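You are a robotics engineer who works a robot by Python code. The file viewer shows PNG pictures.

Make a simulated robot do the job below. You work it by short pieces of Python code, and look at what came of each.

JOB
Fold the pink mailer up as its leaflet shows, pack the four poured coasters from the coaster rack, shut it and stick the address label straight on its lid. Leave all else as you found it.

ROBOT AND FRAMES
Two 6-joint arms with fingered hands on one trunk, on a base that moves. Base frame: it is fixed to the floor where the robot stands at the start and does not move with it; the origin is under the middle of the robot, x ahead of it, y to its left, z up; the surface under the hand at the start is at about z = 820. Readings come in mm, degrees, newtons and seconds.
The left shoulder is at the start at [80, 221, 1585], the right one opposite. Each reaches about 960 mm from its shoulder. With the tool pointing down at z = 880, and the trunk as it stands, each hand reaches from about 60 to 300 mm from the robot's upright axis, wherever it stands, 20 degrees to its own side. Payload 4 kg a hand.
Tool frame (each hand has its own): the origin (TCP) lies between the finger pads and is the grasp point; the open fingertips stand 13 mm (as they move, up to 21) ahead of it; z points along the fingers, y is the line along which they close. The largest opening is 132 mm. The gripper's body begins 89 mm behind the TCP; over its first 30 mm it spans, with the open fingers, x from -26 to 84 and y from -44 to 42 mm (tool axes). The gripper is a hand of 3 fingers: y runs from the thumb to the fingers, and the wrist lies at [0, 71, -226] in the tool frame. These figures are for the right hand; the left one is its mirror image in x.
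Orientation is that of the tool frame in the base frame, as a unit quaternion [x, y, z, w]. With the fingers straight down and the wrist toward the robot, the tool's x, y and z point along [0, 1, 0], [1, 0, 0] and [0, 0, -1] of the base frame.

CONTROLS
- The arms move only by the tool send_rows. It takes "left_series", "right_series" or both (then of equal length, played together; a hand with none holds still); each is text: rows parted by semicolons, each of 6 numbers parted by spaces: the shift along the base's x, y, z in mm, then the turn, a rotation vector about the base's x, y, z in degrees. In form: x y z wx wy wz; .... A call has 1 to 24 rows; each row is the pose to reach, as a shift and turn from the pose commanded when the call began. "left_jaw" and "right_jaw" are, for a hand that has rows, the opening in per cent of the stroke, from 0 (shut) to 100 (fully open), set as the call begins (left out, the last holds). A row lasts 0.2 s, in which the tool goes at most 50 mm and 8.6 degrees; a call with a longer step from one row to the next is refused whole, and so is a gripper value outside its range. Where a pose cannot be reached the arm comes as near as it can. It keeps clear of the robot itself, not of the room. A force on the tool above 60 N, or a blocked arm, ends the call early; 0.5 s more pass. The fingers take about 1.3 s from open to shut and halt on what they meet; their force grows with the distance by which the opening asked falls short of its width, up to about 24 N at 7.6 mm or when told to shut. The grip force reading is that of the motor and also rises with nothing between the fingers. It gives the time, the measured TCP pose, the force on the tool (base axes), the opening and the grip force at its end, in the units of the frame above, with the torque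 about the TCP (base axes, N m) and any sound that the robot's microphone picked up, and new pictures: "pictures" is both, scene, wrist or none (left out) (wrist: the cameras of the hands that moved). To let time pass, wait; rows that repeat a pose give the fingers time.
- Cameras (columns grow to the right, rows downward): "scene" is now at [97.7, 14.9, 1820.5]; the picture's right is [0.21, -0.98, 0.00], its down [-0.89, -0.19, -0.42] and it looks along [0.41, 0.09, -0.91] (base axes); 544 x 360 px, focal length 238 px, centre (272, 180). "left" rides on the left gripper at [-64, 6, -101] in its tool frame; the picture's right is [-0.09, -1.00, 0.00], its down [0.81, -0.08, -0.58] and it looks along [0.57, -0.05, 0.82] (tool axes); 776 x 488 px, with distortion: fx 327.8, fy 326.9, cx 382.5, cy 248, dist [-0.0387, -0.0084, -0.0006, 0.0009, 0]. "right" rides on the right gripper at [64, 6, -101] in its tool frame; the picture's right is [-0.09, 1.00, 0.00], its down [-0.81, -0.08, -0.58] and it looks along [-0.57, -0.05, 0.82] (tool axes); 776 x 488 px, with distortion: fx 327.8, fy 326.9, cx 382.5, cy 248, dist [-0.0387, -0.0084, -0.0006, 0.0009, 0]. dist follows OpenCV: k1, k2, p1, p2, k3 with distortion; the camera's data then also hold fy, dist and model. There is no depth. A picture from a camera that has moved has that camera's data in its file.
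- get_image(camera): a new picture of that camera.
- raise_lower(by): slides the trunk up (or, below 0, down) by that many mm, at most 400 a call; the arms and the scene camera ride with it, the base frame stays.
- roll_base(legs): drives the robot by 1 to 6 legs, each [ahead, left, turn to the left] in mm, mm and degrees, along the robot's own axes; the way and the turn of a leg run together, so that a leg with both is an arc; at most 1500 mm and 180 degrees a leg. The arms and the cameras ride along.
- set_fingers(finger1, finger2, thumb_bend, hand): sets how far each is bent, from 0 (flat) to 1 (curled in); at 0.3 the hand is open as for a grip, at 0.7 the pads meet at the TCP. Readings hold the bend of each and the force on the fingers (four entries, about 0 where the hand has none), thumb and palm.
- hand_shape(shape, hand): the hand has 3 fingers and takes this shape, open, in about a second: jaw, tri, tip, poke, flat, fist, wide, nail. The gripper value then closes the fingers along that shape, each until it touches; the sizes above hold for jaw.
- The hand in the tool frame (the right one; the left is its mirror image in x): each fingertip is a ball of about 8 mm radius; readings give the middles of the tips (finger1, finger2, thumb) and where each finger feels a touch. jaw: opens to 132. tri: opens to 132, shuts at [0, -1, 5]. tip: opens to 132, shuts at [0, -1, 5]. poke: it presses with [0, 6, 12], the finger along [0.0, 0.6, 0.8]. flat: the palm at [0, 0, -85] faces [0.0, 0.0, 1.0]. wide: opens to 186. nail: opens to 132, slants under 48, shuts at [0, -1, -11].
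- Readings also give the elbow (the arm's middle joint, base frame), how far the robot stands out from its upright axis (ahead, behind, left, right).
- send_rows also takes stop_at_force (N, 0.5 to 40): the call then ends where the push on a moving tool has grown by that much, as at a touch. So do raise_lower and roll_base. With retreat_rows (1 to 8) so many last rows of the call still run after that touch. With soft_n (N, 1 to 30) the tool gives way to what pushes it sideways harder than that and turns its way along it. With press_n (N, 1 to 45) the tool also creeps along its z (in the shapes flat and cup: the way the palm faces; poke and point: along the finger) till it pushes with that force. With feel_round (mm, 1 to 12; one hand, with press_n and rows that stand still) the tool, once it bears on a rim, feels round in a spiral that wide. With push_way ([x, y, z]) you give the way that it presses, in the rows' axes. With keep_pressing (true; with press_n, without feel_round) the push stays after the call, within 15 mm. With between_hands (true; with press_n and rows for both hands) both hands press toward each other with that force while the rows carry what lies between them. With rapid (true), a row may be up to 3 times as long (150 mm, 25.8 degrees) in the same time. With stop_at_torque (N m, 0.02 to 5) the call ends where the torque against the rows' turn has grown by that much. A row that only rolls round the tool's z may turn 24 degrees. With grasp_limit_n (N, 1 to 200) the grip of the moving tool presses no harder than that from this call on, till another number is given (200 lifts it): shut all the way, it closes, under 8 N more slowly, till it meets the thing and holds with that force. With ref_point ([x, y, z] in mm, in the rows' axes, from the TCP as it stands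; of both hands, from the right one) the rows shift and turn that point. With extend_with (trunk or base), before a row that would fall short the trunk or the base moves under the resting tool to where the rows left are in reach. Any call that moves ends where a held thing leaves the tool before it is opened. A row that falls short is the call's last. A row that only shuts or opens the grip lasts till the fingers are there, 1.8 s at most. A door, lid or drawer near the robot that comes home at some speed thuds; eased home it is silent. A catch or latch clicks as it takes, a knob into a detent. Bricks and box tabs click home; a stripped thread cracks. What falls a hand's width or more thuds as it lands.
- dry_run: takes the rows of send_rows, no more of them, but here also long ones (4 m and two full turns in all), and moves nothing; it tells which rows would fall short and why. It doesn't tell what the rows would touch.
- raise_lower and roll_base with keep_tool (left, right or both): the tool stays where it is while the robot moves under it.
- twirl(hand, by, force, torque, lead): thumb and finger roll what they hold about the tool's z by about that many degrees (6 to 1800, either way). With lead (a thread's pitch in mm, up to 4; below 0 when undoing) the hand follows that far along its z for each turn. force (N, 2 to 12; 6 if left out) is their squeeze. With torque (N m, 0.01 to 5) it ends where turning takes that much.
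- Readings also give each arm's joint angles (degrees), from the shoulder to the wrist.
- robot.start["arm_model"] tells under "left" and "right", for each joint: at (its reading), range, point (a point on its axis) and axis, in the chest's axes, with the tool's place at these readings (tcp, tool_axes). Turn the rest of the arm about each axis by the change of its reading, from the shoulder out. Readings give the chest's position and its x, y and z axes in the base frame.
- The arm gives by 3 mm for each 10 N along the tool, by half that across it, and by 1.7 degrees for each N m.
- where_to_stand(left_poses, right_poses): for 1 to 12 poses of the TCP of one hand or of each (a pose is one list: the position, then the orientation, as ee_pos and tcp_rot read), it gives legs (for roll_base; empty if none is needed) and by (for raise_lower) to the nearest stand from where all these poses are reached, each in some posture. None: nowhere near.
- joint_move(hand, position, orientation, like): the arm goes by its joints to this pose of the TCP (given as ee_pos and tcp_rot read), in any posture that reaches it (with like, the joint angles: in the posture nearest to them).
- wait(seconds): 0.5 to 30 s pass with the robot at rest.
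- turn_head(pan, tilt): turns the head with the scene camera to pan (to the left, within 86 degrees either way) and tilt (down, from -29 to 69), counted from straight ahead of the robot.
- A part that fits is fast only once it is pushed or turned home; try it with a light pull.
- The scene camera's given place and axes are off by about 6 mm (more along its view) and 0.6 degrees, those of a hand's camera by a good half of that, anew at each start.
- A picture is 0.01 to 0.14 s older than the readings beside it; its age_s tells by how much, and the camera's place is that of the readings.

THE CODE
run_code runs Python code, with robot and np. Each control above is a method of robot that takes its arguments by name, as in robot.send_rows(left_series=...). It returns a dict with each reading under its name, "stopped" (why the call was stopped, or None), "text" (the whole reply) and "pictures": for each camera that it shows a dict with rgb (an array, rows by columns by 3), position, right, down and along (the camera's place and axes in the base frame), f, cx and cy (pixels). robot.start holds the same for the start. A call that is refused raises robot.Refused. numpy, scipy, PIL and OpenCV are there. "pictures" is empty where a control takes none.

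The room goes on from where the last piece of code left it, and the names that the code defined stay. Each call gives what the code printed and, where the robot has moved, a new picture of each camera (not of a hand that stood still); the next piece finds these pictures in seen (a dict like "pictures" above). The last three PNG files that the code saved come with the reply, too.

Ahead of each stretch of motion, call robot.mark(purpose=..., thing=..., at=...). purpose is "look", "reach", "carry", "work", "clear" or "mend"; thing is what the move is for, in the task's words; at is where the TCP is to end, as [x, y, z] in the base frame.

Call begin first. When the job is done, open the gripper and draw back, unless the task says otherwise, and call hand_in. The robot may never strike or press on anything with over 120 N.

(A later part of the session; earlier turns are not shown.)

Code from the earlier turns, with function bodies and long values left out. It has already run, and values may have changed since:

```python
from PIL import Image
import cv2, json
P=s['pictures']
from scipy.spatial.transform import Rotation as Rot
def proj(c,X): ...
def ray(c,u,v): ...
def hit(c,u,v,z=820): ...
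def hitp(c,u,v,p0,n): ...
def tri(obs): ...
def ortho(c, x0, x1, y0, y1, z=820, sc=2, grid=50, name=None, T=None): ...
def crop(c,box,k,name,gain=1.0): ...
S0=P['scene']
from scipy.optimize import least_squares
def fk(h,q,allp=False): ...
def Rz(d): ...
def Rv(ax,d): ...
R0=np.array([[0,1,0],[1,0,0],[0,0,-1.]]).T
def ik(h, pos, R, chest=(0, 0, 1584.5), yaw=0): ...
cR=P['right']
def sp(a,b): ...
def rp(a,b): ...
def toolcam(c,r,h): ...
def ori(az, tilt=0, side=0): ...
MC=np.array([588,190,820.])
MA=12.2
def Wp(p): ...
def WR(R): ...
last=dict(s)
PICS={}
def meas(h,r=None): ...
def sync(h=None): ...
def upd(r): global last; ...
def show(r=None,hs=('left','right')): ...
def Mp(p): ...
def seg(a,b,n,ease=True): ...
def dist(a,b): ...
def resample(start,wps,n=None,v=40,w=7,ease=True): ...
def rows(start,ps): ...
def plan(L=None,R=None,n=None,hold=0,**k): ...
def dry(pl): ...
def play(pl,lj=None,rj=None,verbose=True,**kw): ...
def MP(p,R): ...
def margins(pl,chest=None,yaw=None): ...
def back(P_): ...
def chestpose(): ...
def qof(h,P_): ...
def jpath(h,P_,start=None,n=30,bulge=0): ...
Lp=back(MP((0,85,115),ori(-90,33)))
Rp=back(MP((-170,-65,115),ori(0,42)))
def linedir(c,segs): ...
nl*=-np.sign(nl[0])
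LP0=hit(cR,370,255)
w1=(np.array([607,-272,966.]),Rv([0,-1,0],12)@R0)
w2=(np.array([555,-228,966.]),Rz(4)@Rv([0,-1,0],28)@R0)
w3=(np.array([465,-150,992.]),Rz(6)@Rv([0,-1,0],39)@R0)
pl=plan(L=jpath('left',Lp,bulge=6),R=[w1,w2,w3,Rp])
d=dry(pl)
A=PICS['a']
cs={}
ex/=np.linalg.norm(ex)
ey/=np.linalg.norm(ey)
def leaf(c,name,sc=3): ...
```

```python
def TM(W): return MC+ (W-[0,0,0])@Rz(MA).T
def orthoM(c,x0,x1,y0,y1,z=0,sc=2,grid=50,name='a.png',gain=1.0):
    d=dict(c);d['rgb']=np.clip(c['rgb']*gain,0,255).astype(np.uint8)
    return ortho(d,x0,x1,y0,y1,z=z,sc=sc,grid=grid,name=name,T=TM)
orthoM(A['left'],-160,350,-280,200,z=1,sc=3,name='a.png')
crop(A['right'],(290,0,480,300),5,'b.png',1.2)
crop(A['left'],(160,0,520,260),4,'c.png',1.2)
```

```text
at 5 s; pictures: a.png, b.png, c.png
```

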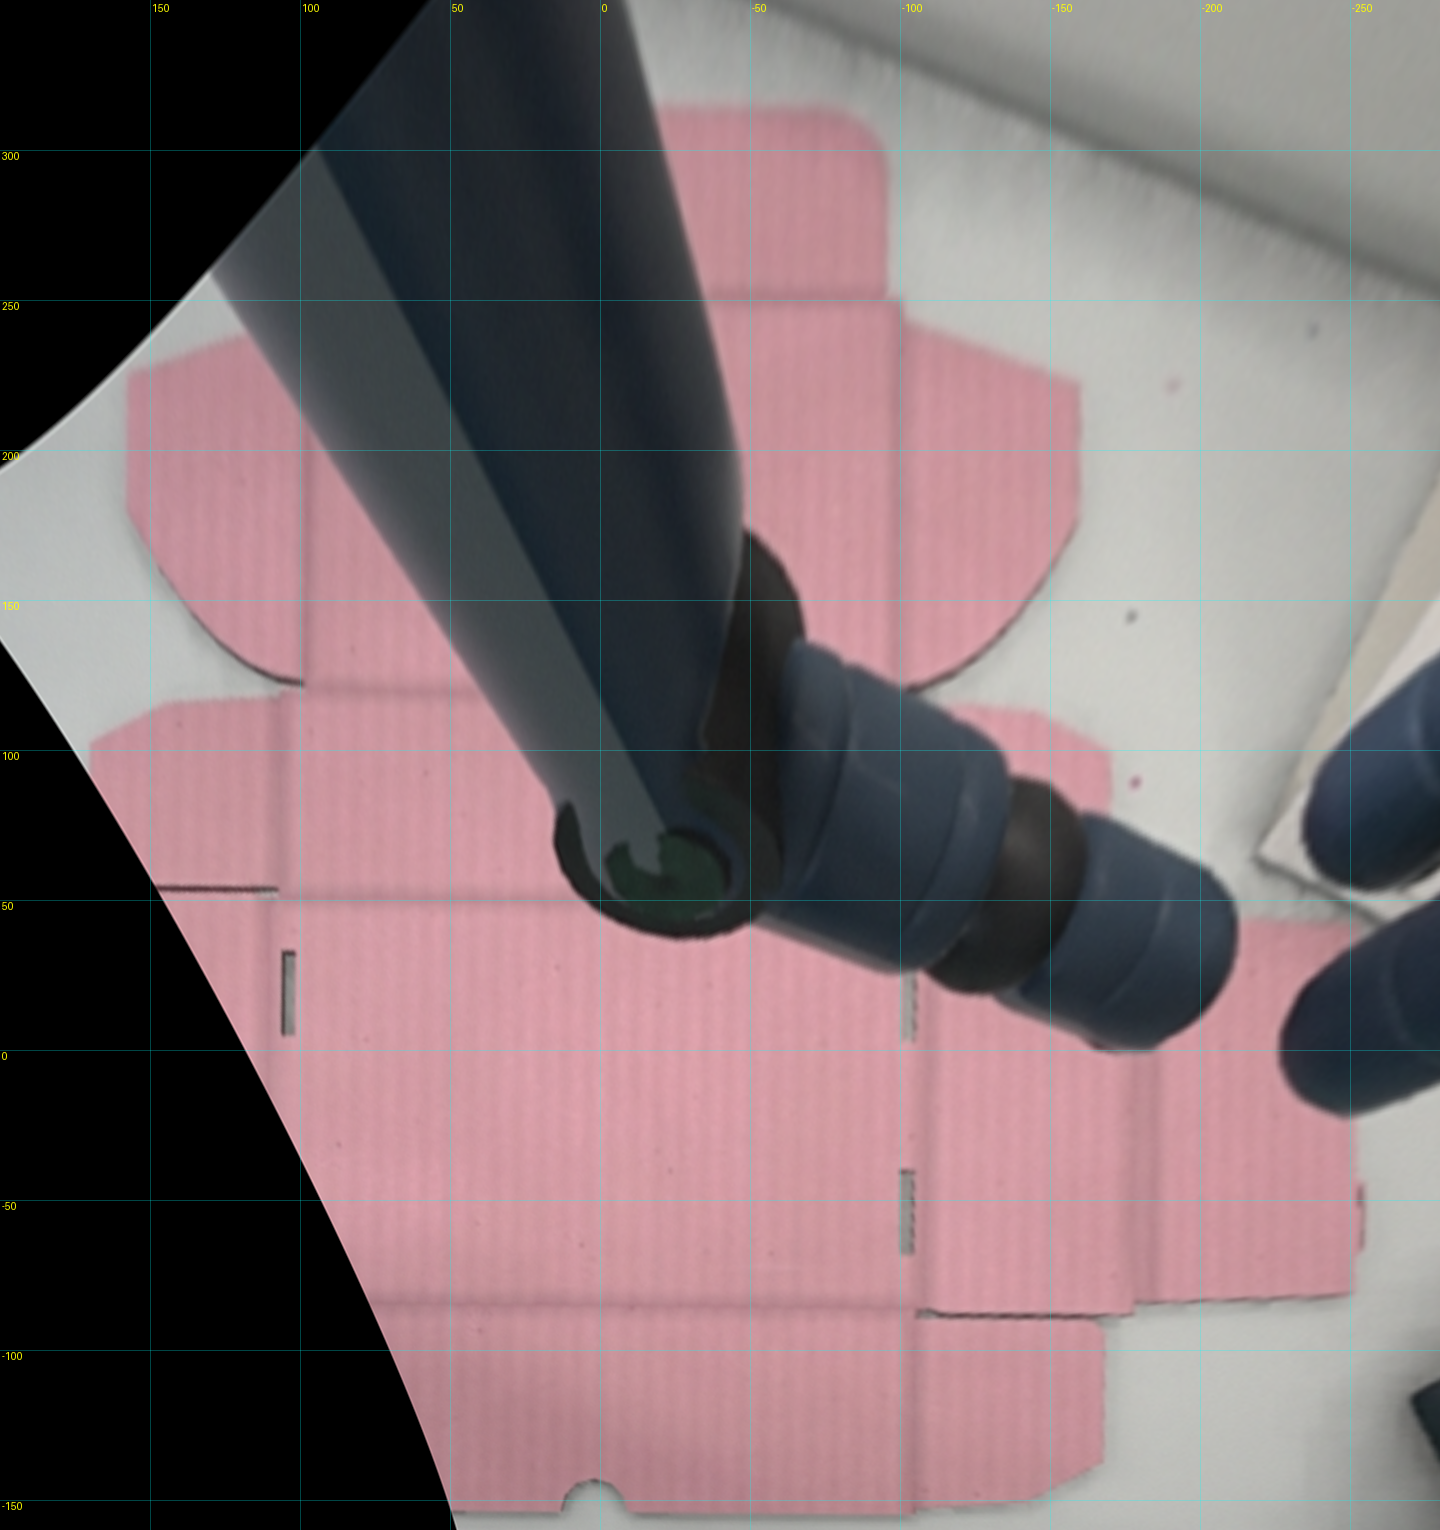

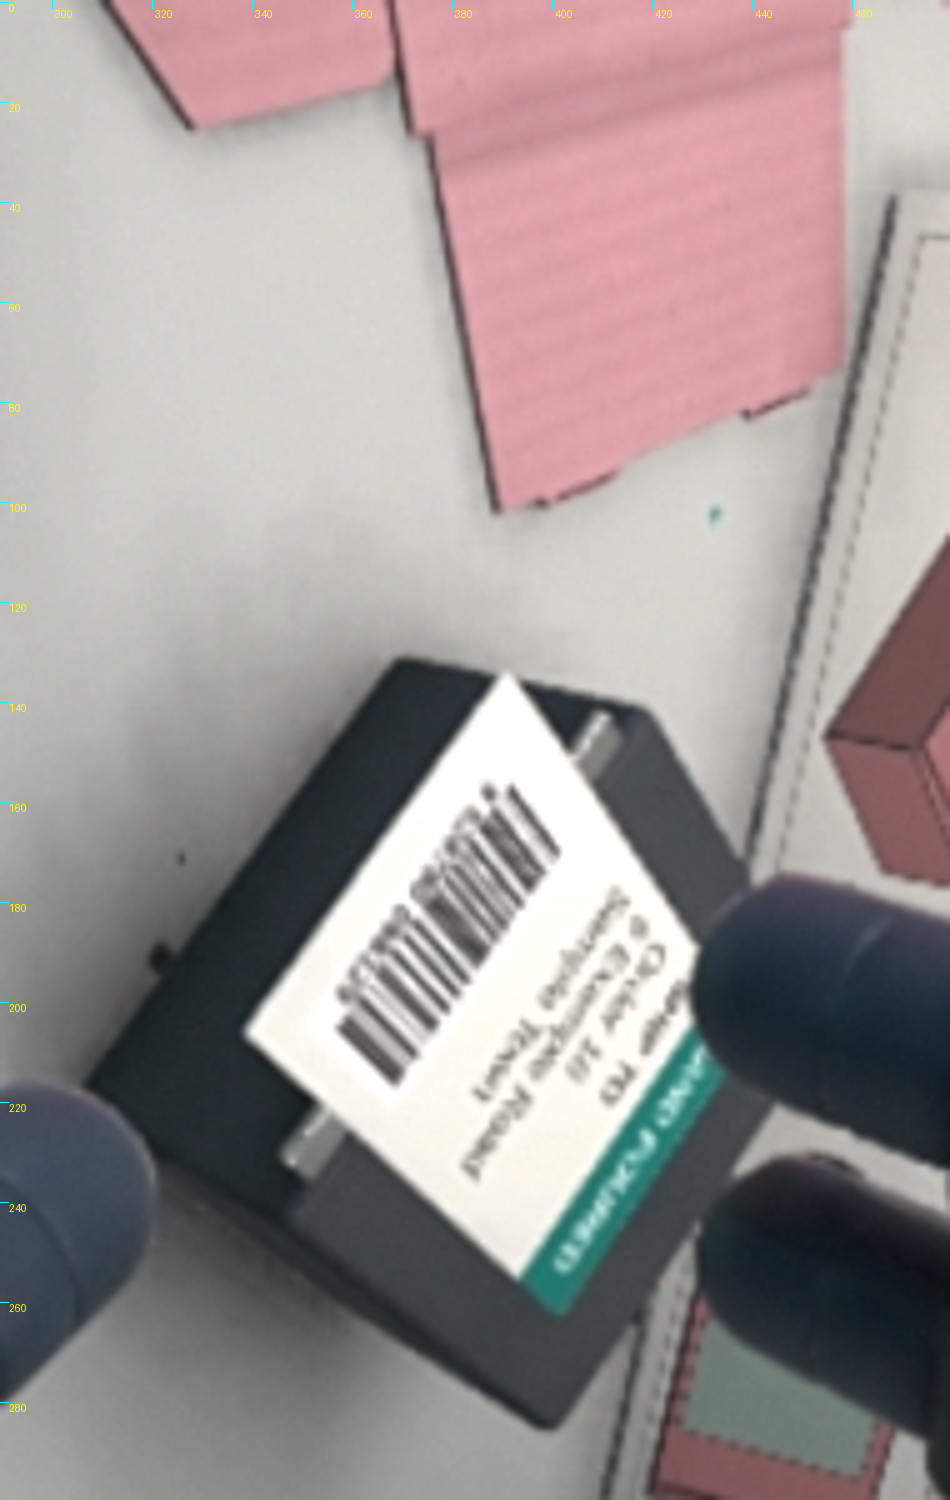

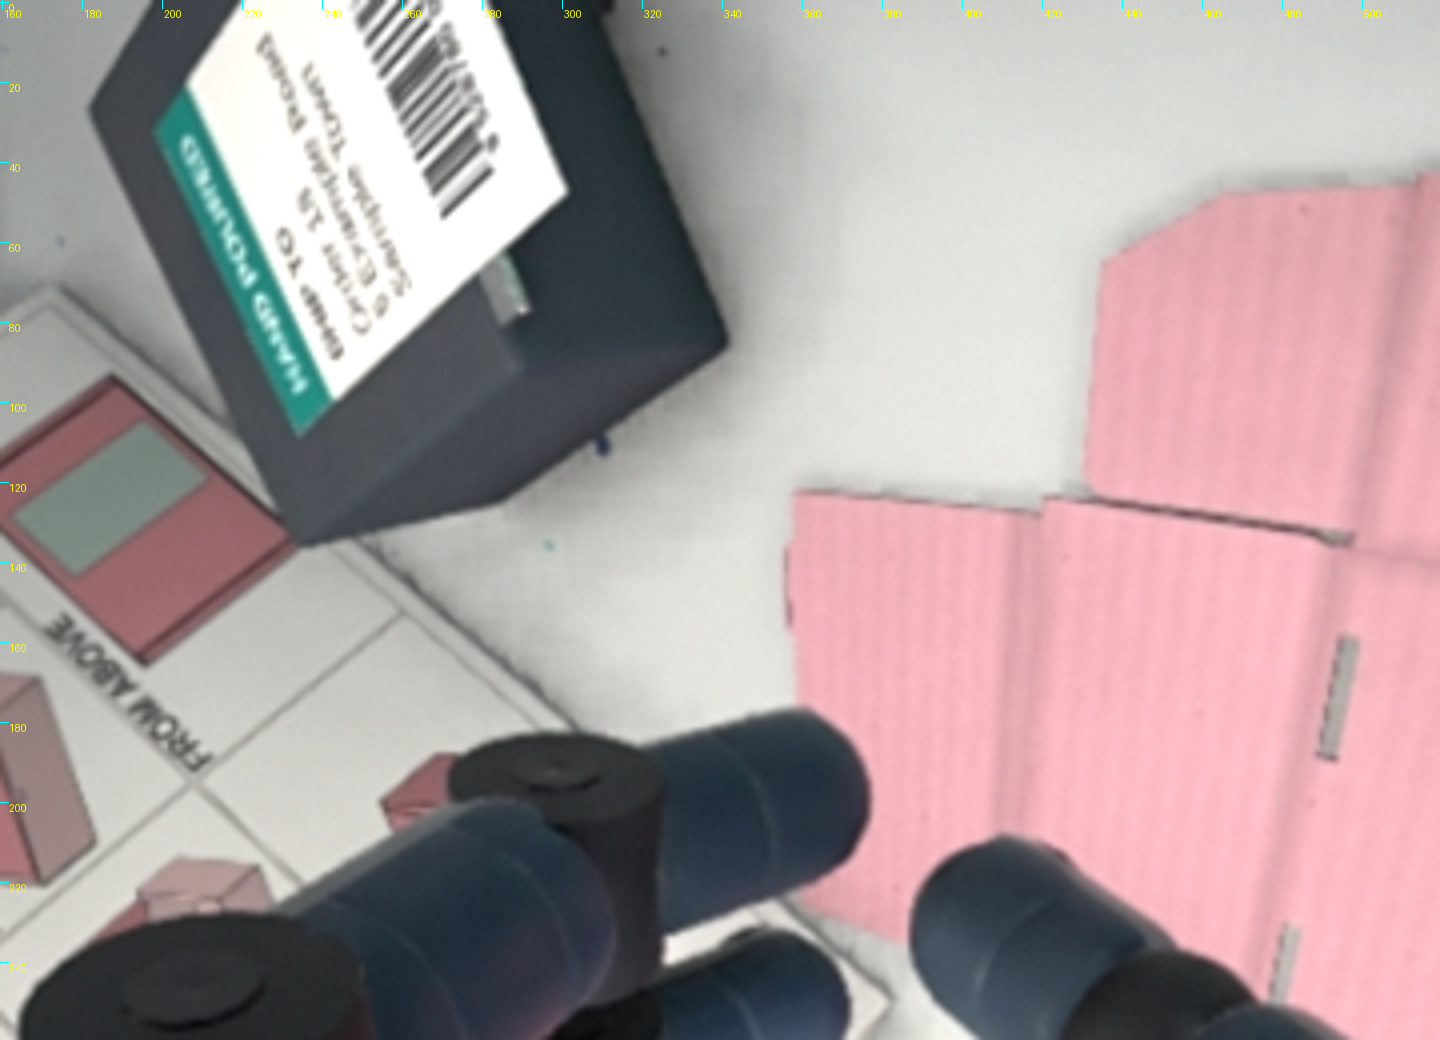

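```python
MC=Wp((-17.5,1,0));MA=11.7;print(MC)
robot.mark(purpose='reach',thing='pink mailer',at=list(Wp((-150,-70,115))))
r=upd(robot.roll_base(legs=[[62,130,6]]));sync();show(r);print(r['robot x, y, heading'])
if not r['stopped']:
    r=upd(robot.raise_lower(by=-85));sync();show(r);print(r['chest position'])
```

```text
[570.7 187.3 820. ]
t 6.8 stopped: None
  left W [ 561.2  271.4 1021.4] M [  7.8  84.3 201.4] err [0. 0. 0.] 0.0deg F [ 0.9 -0.7  0.2] open 0.1 grip 24.1 [0.0, 0.0, 0.0, 0.1, 0.0, 0.0]
     tipsM [array([ -4.2,  79.3, 199.7]), array([ 19.3,  80.6, 199.7]), array([  7.9,  83.8, 201. ])] q [ -10.    8.    0.   93.   -7. -103.  -75.]
  right W [ 425.6   86.9 1024.2] M [-162.4  -68.9  204.2] err [0. 0. 0.] 0.0deg F [ 0.3 -0.4 -0.1] open 38.9 grip 0.1 [0.0, 0.1, 0.1, 0.0, 0.0, 0.0]
     tipsM [array([-138.9,  -56.4,  219.2]), array([-138.4,  -80.4,  218.9]), array([-181.4,  -69.2,  181.6])] q [-34. -25.   0. 123.  -1. -96.  28.]
[58.9, 134.4, 6.1]
t 8.5 stopped: None
  left W [562.2 273.3 936.8] M [  9.1  86.  116.8] err [0. 0. 0.] 0.0deg F [-0.8 -0.2 -0.2] open 0.1 grip 23.9 [0.0, 0.1, 0.0, 0.1, 0.1, 0.0]
     tipsM [array([ -2.8,  81. , 115.1]), array([ 20.7,  82.3, 115.1]), array([  9.2,  85.5, 116.4])] q [ -10.    8.    0.   93.   -7. -103.  -75.]
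  right W [424.6  89.6 940.4] M [-162.9  -66.   120.4] err [0. 0. 0.] 0.0deg F [ 0.7 -0.5  0. ] open 38.9 grip 0.1 [0.0, 0.0, 0.0, 0.0, 0.0, 0.0]
     tipsM [array([-139.4,  -53.5,  135.5]), array([-138.9,  -77.5,  135.2]), array([-181.7,  -66.4,   97.8])] q [-34. -25.   0. 123.  -1. -96.  28.]
[58.6, 133.8, 1500.4]
at 9 s; pictures: scene, right, left
```

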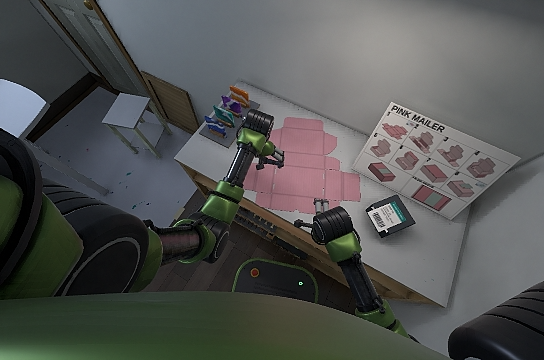

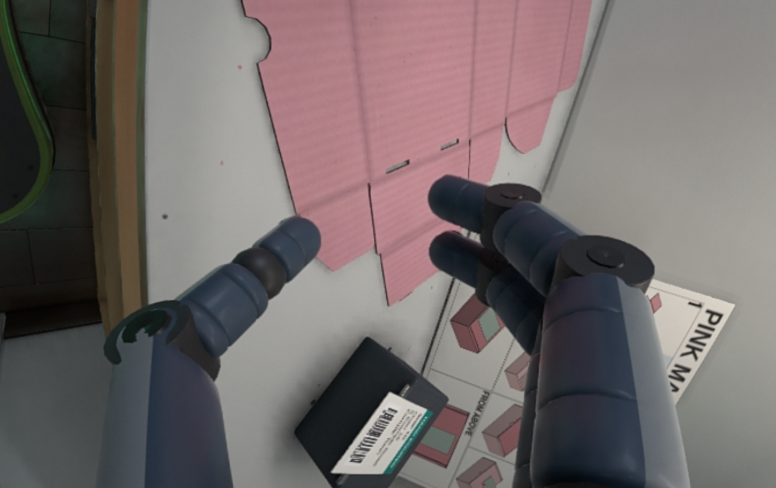

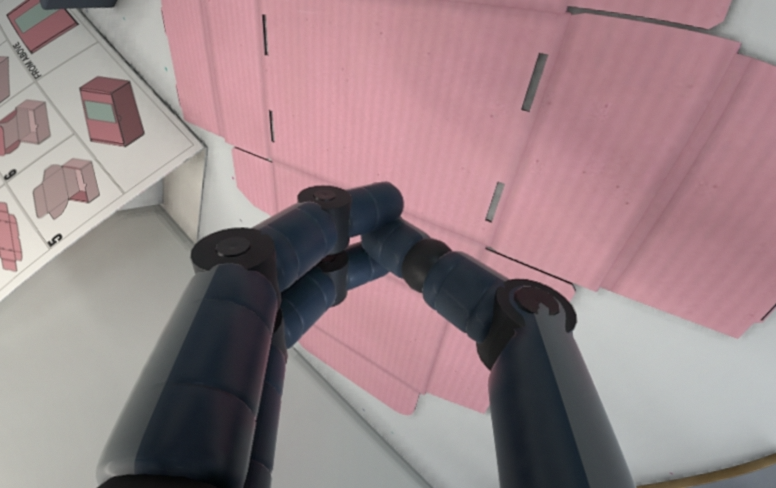

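```python
PICS['b']=dict(seen);Bp=PICS['b']
orthoM(Bp['left'],-120,350,-280,280,z=1.5,sc=2.7,name='a.png')
orthoM(Bp['right'],-160,350,-280,60,z=1.5,sc=3,name='b.png',gain=1.2)
crop(Bp['right'],(220,0,420,320),5,'c.png',1.3)
```

```text
at 9 s; pictures: a.png, b.png, c.png
```

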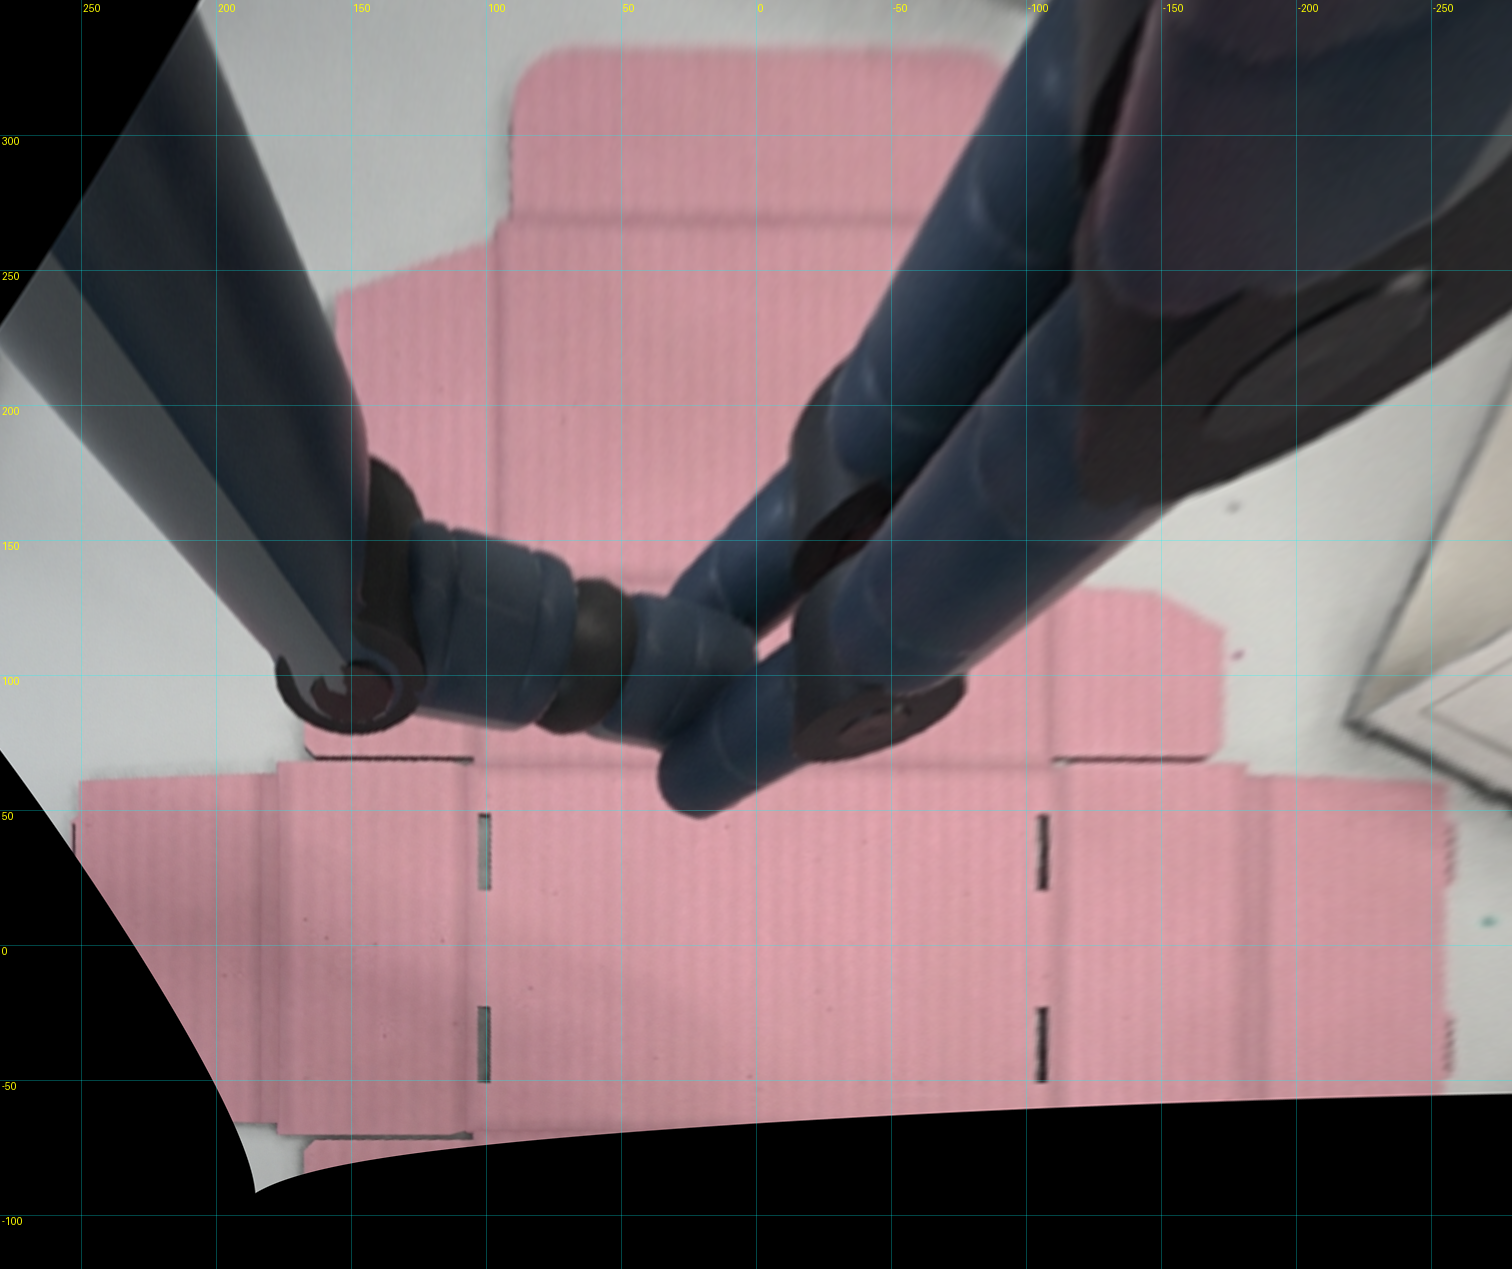

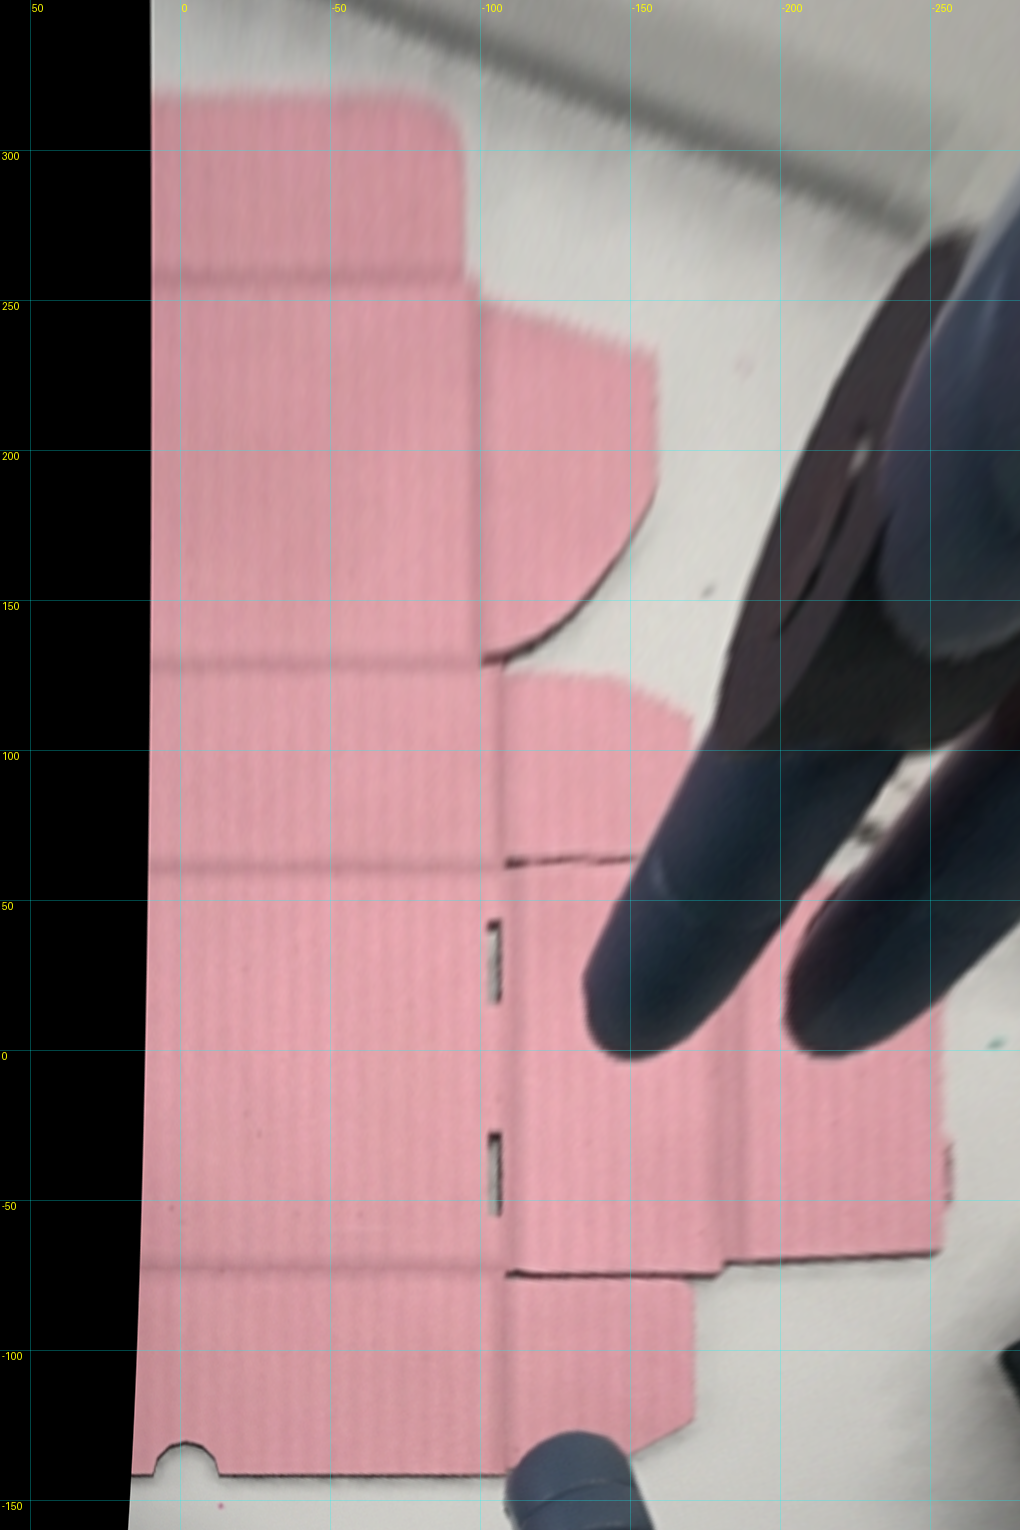

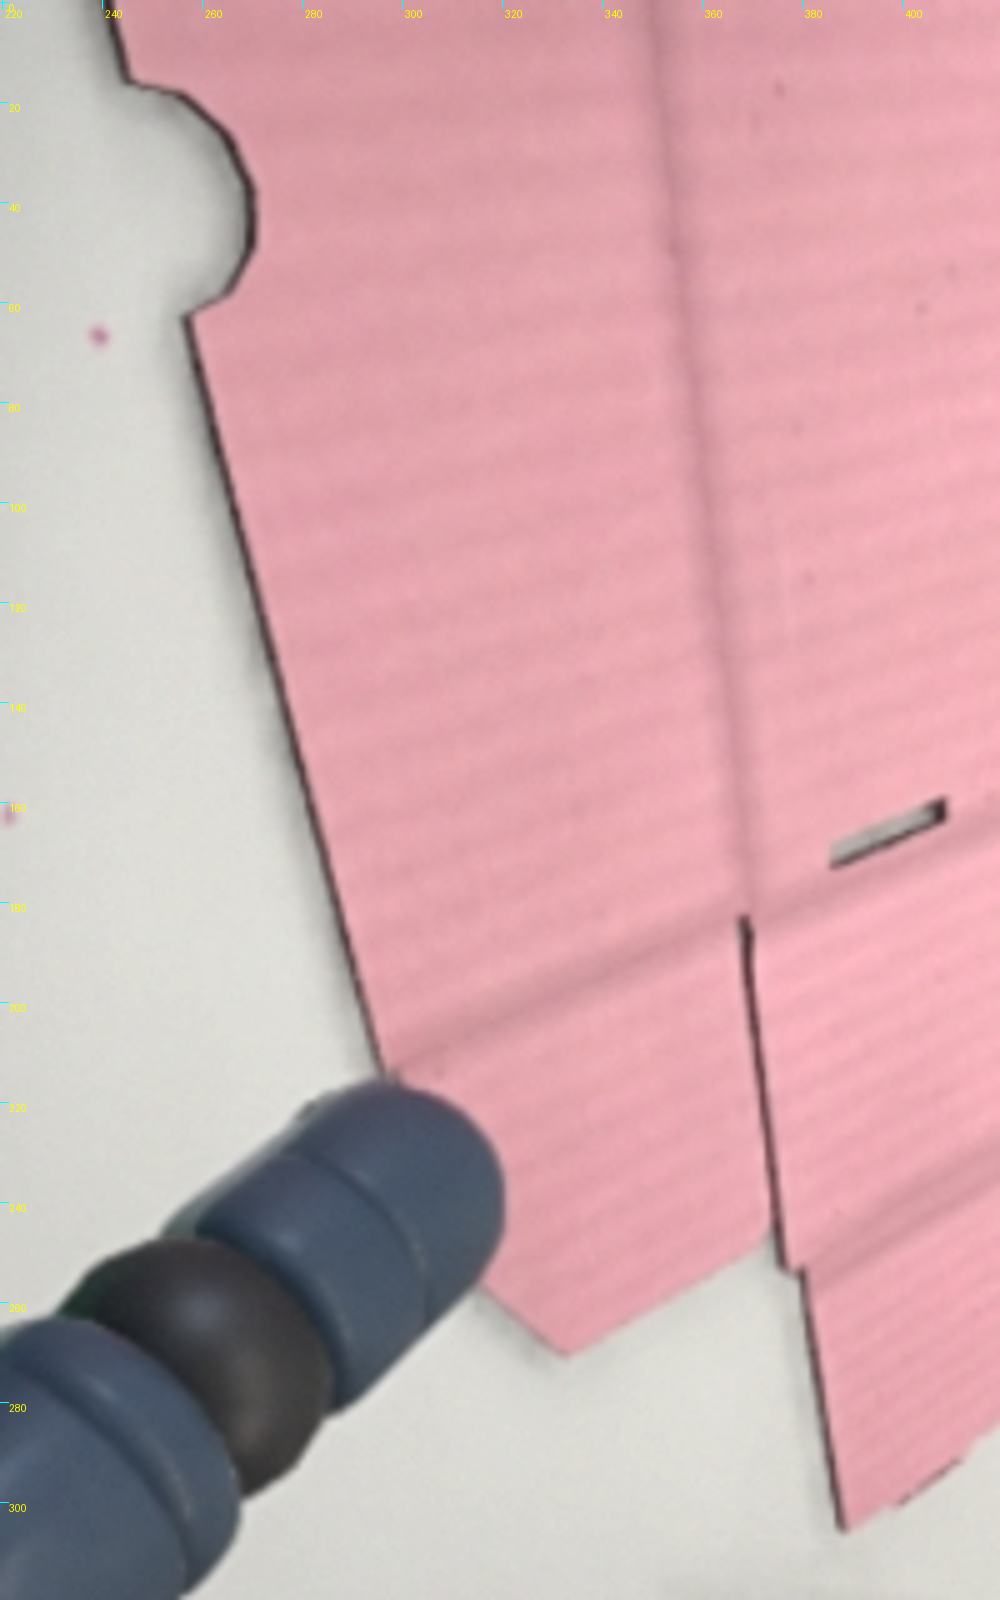

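```python
def o2p(c,cr,mc,ma,z,sc,x1,y1):
    return proj(c,np.array(mc)+Rz(ma)@np.array([x1-cr[1]/sc,y1-cr[0]/sc,z]))
OB=[]
def addo(view,cam,d,par):
    for k,cr in d.items(): OB.append((view,cam,k,o2p(PICS[view][cam],cr,*par) if par else np.array(cr,float)))
PICS['0']=P
addo('a','left',dict(sLF=(289,993),sRN=(908,1211),wL=(128,373),wR=(1081,383),eLB=(91,743),eRF=(1104,1462),iRN=(1353,1295),nR=(626,1514),nL=(561,1513),pG=(1131,616),pP=(1135,782),pF=(1173,385),oRN=(1134,1315),tRF=(917,1313),tLB=(278,891)),((588,190,820),12.2,1,3,350,200))
addo('b','left',dict(sLF=(484,852),sLN=(484,1044),sRF=(1043,852),sRN=(1042,1045),wL=(336,294),eRB=(1225,630),pG=(1233,507),pP=(1237,655),pT=(1488,921),iLF=(79,782),iRF=(1447,784),tLB=(473,760),tRB=(1053,760),tLF=(473,1136)),(MC,MA,1.5,2.7,350,280))
addo('b','right',dict(sRF=(494,961),sRN=(495,1174),nL=(153,1475),nR=(219,1475),wR=(658,353),eRB=(693,718),eRF=(695,1419),iRN=(942,1252),oRN=(722,1276),tRF=(506,1274),tRB=(505,862),pG=(708,591),pT=(995,1044),pF=(745,365)),(MC,MA,1.5,3,350,60))
addo('a','right',dict(iRN=(389,101.7),iRF=(458,73),pT=(432.3,102.2),eRF=(328,25),oRN=(371.5,26),l1=(390.7,133.3),l2=(338,205.6),l4=(401.3,262.2),d1=(369,131),pK=(325.5,171),BL=(468.5,38.5),BR=(406,327)),None)
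addo('a','left',dict(pT=(296.7,135.8),l1=(301.3,47),l3=(233.8,108.3),l4=(197.3,32),d1=(341.5,85),pK=(325,12.3),BL=(383,250),BR=(173,70.5)),None)
addo('b','left',dict(BL=(206.5,148.5)),None)
crop(Bp['right'],(280,320,480,488),7,'a.png',1.3)
crop(Bp['scene'],(230,100,430,250),7,'b.png',1.0)
crop(Bp['right'],(260,160,540,310),5,'c.png',1.3)
for h in('left','right'):
    tc=toolcam(Bp[h],last,h);print([proj(tc,t) for t in last[h+'_fingertips']],last[h+'_fingertips'])
```

```text
[array([376.5, 199.3]), array([373.6, 253.7]), array([381.5, 233.8])] [[-12.0, 3.1, 4.1], [11.5, 2.3, 3.5], [0.1, 0.2, 0.6]]
[array([455.2, 191.8]), array([453., 247.]), array([303.9, 235.2])] [[12.3, 27.6, 4.7], [-11.7, 27.6, 5.0], [-0.2, -29.2, 4.1]]
at 9 s; pictures: a.png, b.png, c.png
```

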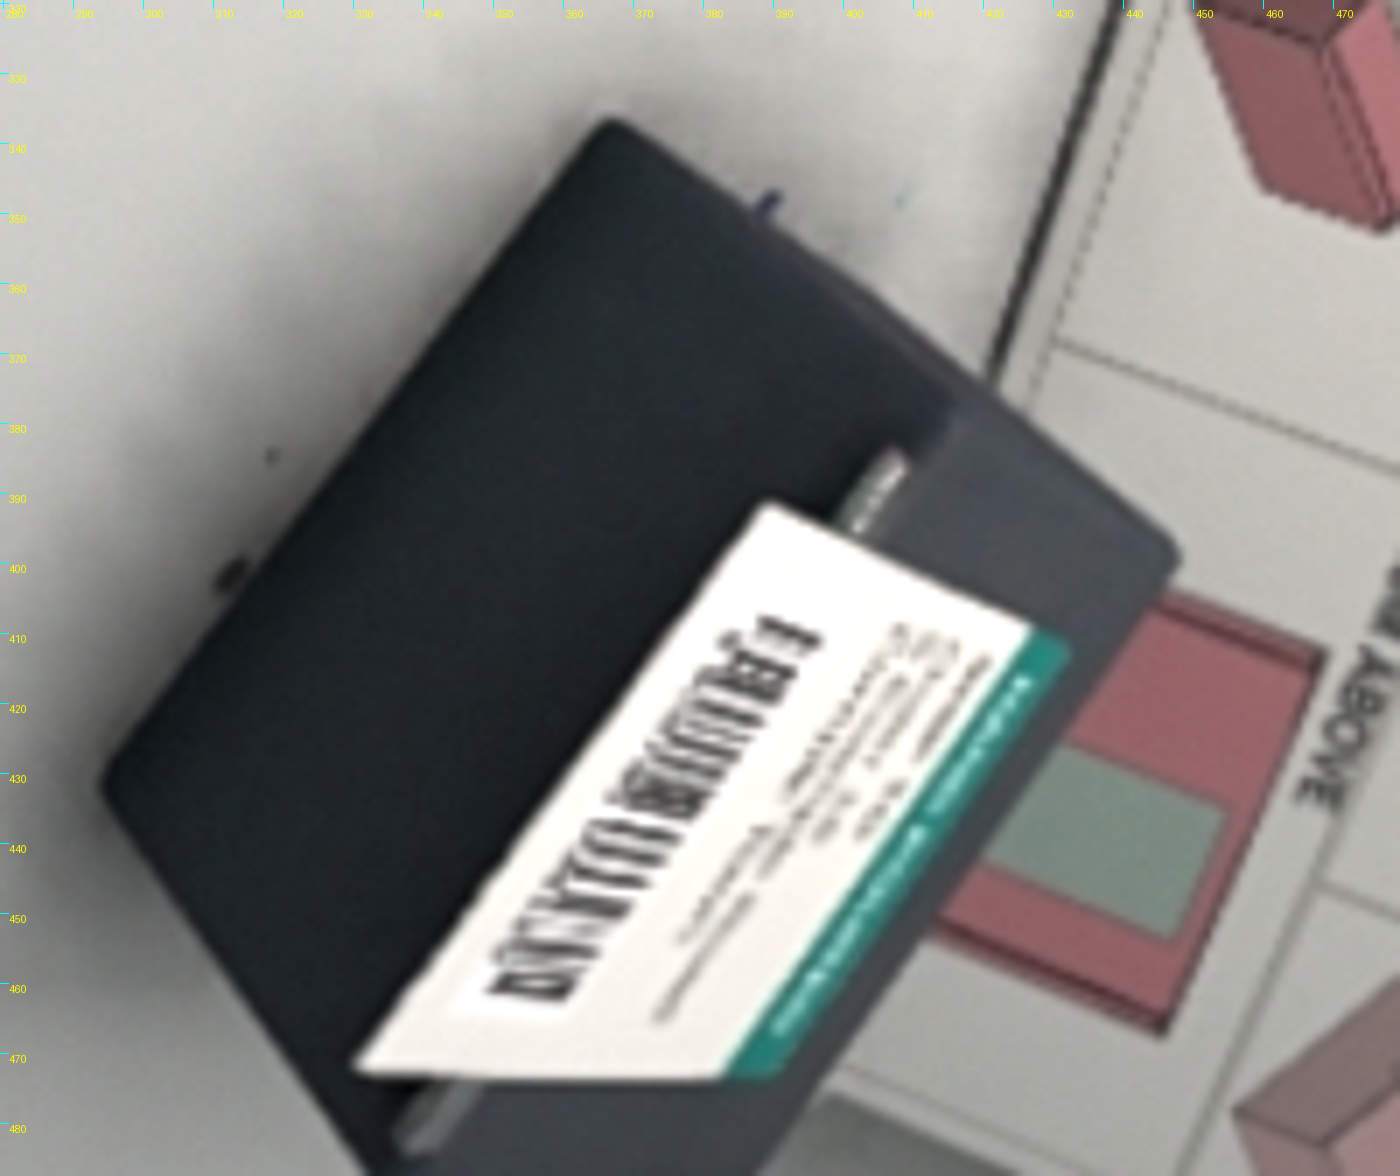

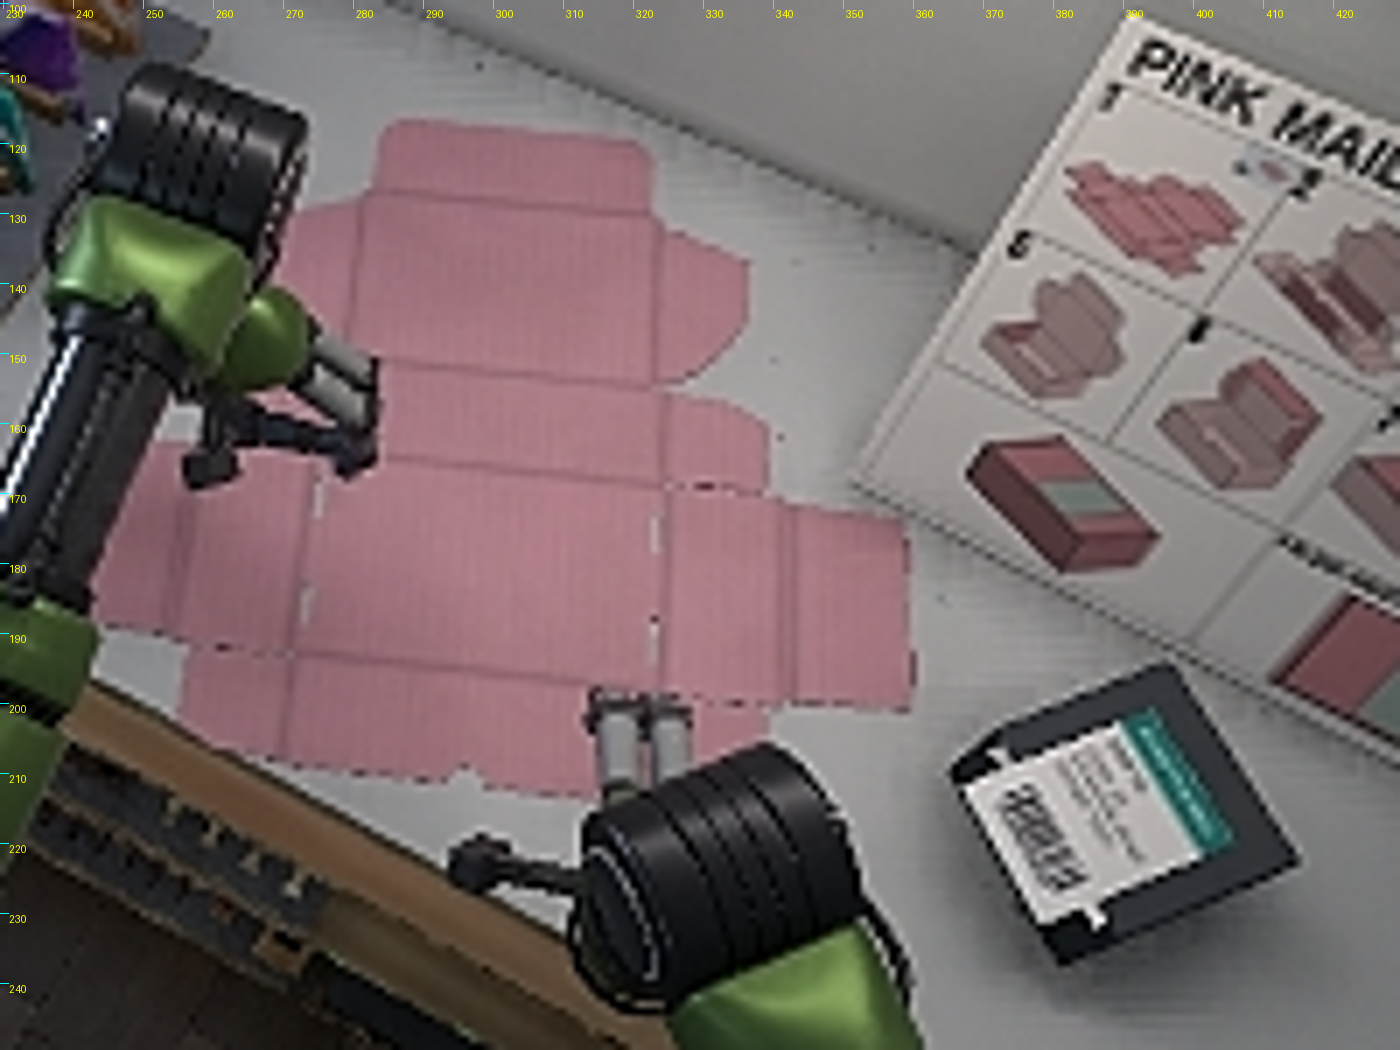

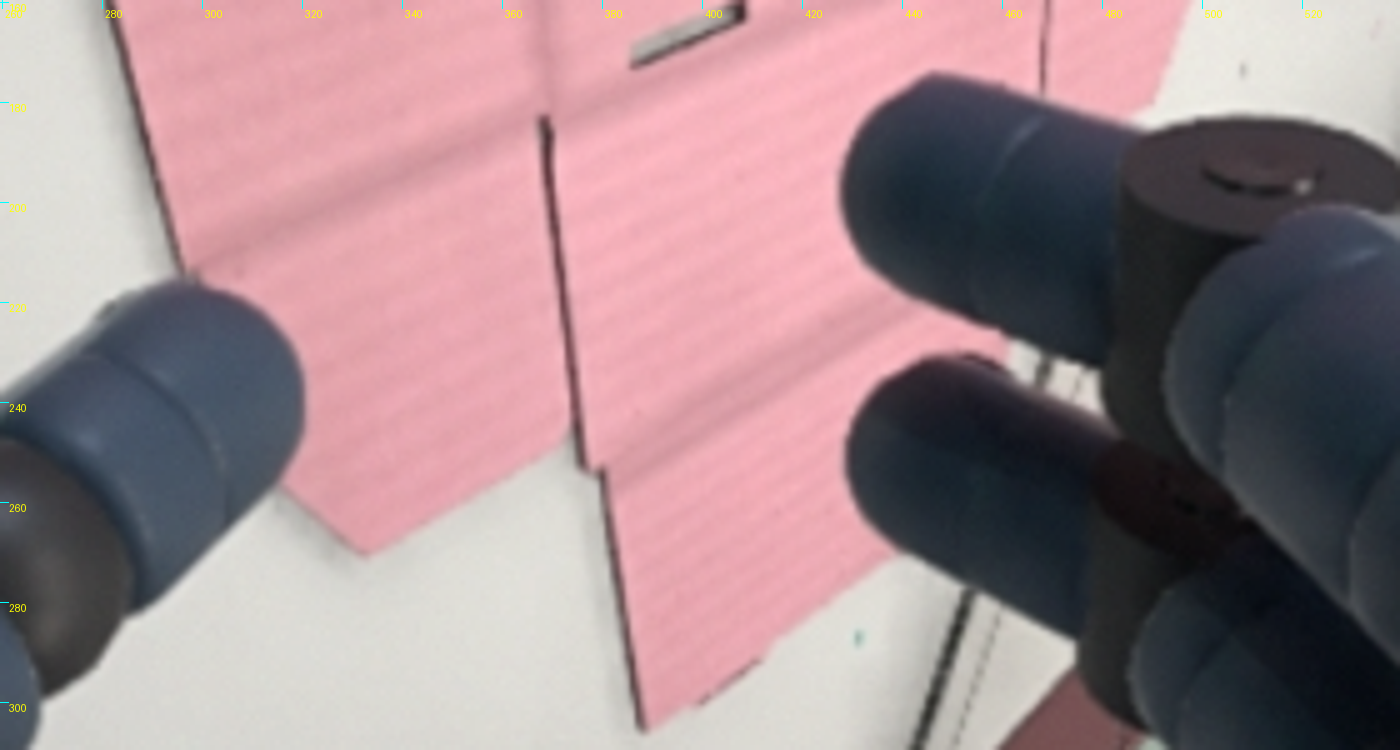

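```python
addo('b','right',dict(l1=(389,390.7),l2=(329.7,472.5),l3=(432.5,412),l4=(389.5,473.5),d1=(366.5,336),d2=(293,432),pK=(318.3,384.5)),None)
addo('a','right',dict(d2=(306,216.5)),None)
def sb(a,b): return (230+a/7-.5,100+b/7-.5)
addo('b','scene',dict(sLF=sb(319,497),sLN=sb(307,607),sRF=sb(656,531),sRN=sb(655,645),wR=sb(750,261),iRF=sb(907,521),iRN=sb(910,711),pT=sb(943,599),pG=sb(774,360),pP=sb(781,437),l1=sb(951,784),l2=sb(1040,925),l3=sb(1151,707),l4=sb(1235,843),BL=sb(848,482),tLF=sb(291,654),tRB=sb(667,487)),None)
addo('0','scene',{k:o2p(S0,((650-y)*1.3,(950-x)*1.3),(0,0,0),0,820,1.3,950,650) for k,(x,y) in {k:(950-r_/1.3,650-c_/1.3) for k,(c_,r_) in dict(sLF=(460,451),sLN=(480,543),sRF=(724,396),sRN=(742,488),wL=(333,203),wR=(738,113),iRF=(912,323),iRN=(941,482),iLF=(264,458)).items()}.items()},None)
TIPS=[('right',[12.3,27.6,4.7],(449.2,197)),('right',[-11.7,27.6,5.0],(448,250)),('right',[-0.2,-29.2,4.1],(299.8,239))]
TC={h:toolcam(Bp[h],last,h) for h in('left','right')}
def adj(c,e):
    M=np.array([c['right'],c['down'],c['along']]).T;d=dict(c)
    d['position']=c['position']+M@e[:3];M2=M@Rot.from_rotvec(np.radians(e[3:6])).as_matrix()
    d['right'],d['down'],d['along']=M2.T;return d
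names=sorted({o[2] for o in OB});views=sorted({(o[0],o[1]) for o in OB});cams=['left','right','scene']
X0=[]
for n_ in names:
    o=[(PICS[v][c],*uv) for v,c,k,uv in OB if k==n_]
    X0.append(tri(o)[0] if len(o)>1 else hit(*o[0],821))
def unpack(x):
    return dict(zip(cams,x[:18].reshape(3,6))),dict(zip(views,x[18:18+6*len(views)].reshape(-1,6))),x[18+6*len(views):-1].reshape(-1,3),x[-1]
def resid(x):
    E,V,X,zt=unpack(x);r=[]
    cc={v:adj(PICS[v[0]][v[1]],E[v[1]]+V[v]) for v in views}
    for v,c,k,uv in OB: r+=list((proj(cc[(v,c)],X[names.index(k)])-uv)/(0.5 if c=='scene' else 0.8))
    for h,t,uv in TIPS: r+=list((proj(adj(TC[h],E[h]),t)-uv)/1.5)
    for c in cams: r+=list(E[c]/(np.array([2.5]*3+[.3]*3)*(2 if c=='scene' else 1)))
    for v in views: r+=list(V[v]/np.array([.7]*3+[.1]*3))
    for i,n_ in enumerate(names):
        if n_[0]=='p': r.append((X[i,2]-zt)/.2)
        elif n_[0] in 'st': r.append((X[i,2]-zt-1.2)/.5)
        elif n_[0] in 'wein o': r.append((X[i,2]-zt-2)/20)
    return np.array(r)
sol=least_squares(resid,np.r_[np.zeros(18+6*len(views)),np.ravel(X0),820],loss='soft_l1')
E,V,X,zt=unpack(sol.x);print('table',zt,'cost',sol.cost,len(sol.fun))
for c in cams: print(c,np.round(E[c],2).tolist())
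for v in views: print(v,np.round(V[v],2).tolist())
for n_,x in zip(names,X): print(n_,Mp(x),sum(o[2]==n_ for o in OB))
PT=dict(zip(names,X))
```

```text
table 823.1695304830291 cost 135.46379284016473 280
left [1.36, -2.48, -2.15, 0.11, -0.13, -0.12]
right [1.42, -1.59, -0.66, -0.06, 0.19, 0.19]
scene [-0.73, 1.72, 5.81, -0.86, -0.22, 0.21]
('0', 'scene') [0.0, 0.04, 0.04, -0.02, 0.0, -0.0]
('a', 'left') [0.05, -0.11, -0.2, -0.01, 0.01, -0.02]
('a', 'right') [0.4, 0.39, 0.12, -0.05, 0.03, 0.09]
('b', 'left') [0.05, -0.03, 0.07, 0.02, -0.02, 0.01]
('b', 'right') [-0.1, -0.36, -0.01, 0.04, 0.0, -0.05]
('b', 'scene') [-0.02, -0.01, 0.03, 0.01, -0.01, 0.01]
BL [  79.1 -216.4    3.4] 4
BR [-103.8 -607.7    1.6] 2
d1 [-100.5 -268.9    4.4] 3
d2 [-204.  -318.6    8.2] 2
eLB [109.6 166.4   5.2] 1
eRB [ 109.3 -167.7    5.7] 2
eRF [-122.7 -167.1    5.8] 3
iLF [ 52.2 246.4   8.4] 2
iRF [  53.9 -250.5    4.9] 4
iRN [ -67.3 -248.8    5.4] 5
l1 [-134.1 -247.7   77.2] 4
l2 [-201.9 -283.2   77.9] 3
l3 [ -80.5 -349.4   78.4] 3
l4 [-148.3 -384.6   78.8] 4
nL [-140.9   10.5    5.9] 2
nR [-141.1  -10.9    6.5] 2
oRN [ -74.6 -176.7    5.2] 3
pF [ 233.1 -187.9    3.2] 2
pG [ 156.9 -174.7    3.2] 4
pK [-163.9 -287.3    3.2] 3
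pP [ 102.5 -176.5    3.2] 3
pT [   4.3 -271.2    3.1] 5
sLF [ 29.2 101.5   4.4] 4
sLN [-40.8 101.5   4.3] 3
sRF [  29.4 -102.3    4.6] 4
sRN [ -41.  -102.5    4.5] 5
tLB [ 62.6 105.4   4.3] 2
tLF [-74.3 105.7   4.4] 2
tRB [  62.8 -106.3    4.5] 3
tRF [ -73.9 -105.9    4.4] 2
wL [230.2 155.1   5.3] 3
wR [ 230.7 -156.4    5.6] 4
at 9 s; pictures: none, as the robot has not moved
```

```python
MC=Wp((-5.8,-0.4,3.0));print(MC)
CE=dict(E)
def cam(n,src=None): return adj((src or seen)[n],CE[n])
robot.mark(purpose='reach',thing='pink mailer, front wall',at=list(Wp((-140,-62,45))))
pl=plan(L=[MP((0,78,40),ori(-90,24))],R=[MP((-140,-62,55),ori(0,27))],v=20,w=4,hold=1);margins(pl);d=dry(pl)
if 'every row is in reach' in d['text']:
    r=upd(robot.hand_shape(shape='nail',hand='right'));show(r,('right',))
    r=play(pl,rj=33)
    print(r['right_fingertips'],r['right_bend'])
```

```text
[565.1 185.7 823. ]
left [13, 15, 16, 18, 19, 19]
right [16, 14, 12, 10, 9, 9]
every row is in reach
left fingertips at the last pose, as now bent (base frame): [[538.0, 255.0, 859.0], [562.0, 260.0, 859.0], [549.0, 262.0, 860.0]]
right fingertips at the last pose, as now bent (base frame): [[466.0, 113.0, 885.0], [471.0, 90.0, 885.0], [419.0, 91.0, 860.0]]
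t 9.4 stopped: None
  right W [424.6  89.6 940.1] M [-157.1  -65.6  117.1] err [ 0.   0.  -0.3] 0.0deg F [0.5 0.1 0.1] open 131.4 grip 0.1 [0.1, 0.1, 0.1, 0.0, 0.1, 0.1]
     tipsM [array([-99.1, -52.6, 162.2]), array([-98.7, -76.9, 161.9]), array([-207.5,  -66.5,   63.8])] q [-34. -25.   0. 123.  -1. -96.  28.]
t 11.9 stopped: None
  left W [548.9 262.9 861.5] M [-0.2 78.9 38.5] err [-0.4  0.8 -1.5] 0.2deg F [0.7 0.2 0.6] open 0.1 grip 23.6 [0.1, 0.1, 0.1, 0.0, 0.0, 0.1]
     tipsM [array([-12.2,  74.3,  36. ]), array([11.3, 75.4, 36.2]), array([-0.1, 78.4, 38. ])] q [-16.   9.   0.  81. -15. -96. -69.]
  right W [443.1  93.8 876.5] M [-138.1  -65.3   53.5] err [ 2.5 -2.8 -1.5] 0.1deg F [ 1.1 -0.8 -0.3] open 42.8 grip 0.0 [0.0, 0.0, 0.0, 0.1, 0.0, 0.1]
     tipsM [array([-116.7,  -53.7,   77.2]), array([-116.1,  -76.3,   77.2]), array([-171.2,  -65.6,   50.5])] q [ -28.  -14.    0.  107.    5. -106.   23.]
   ["left joints allow a turn about the tool's z of: [90.0, -50.0]", "right joints allow a turn about the tool's z of: [130.0, -200.0]"]
[[11.5, 29.8, -11.4], [-11.1, 30.3, -11.1], [-0.3, -30.9, -12.4]] [0.61, 0.61, 0.48]
at 12 s; pictures: scene, right, left
```

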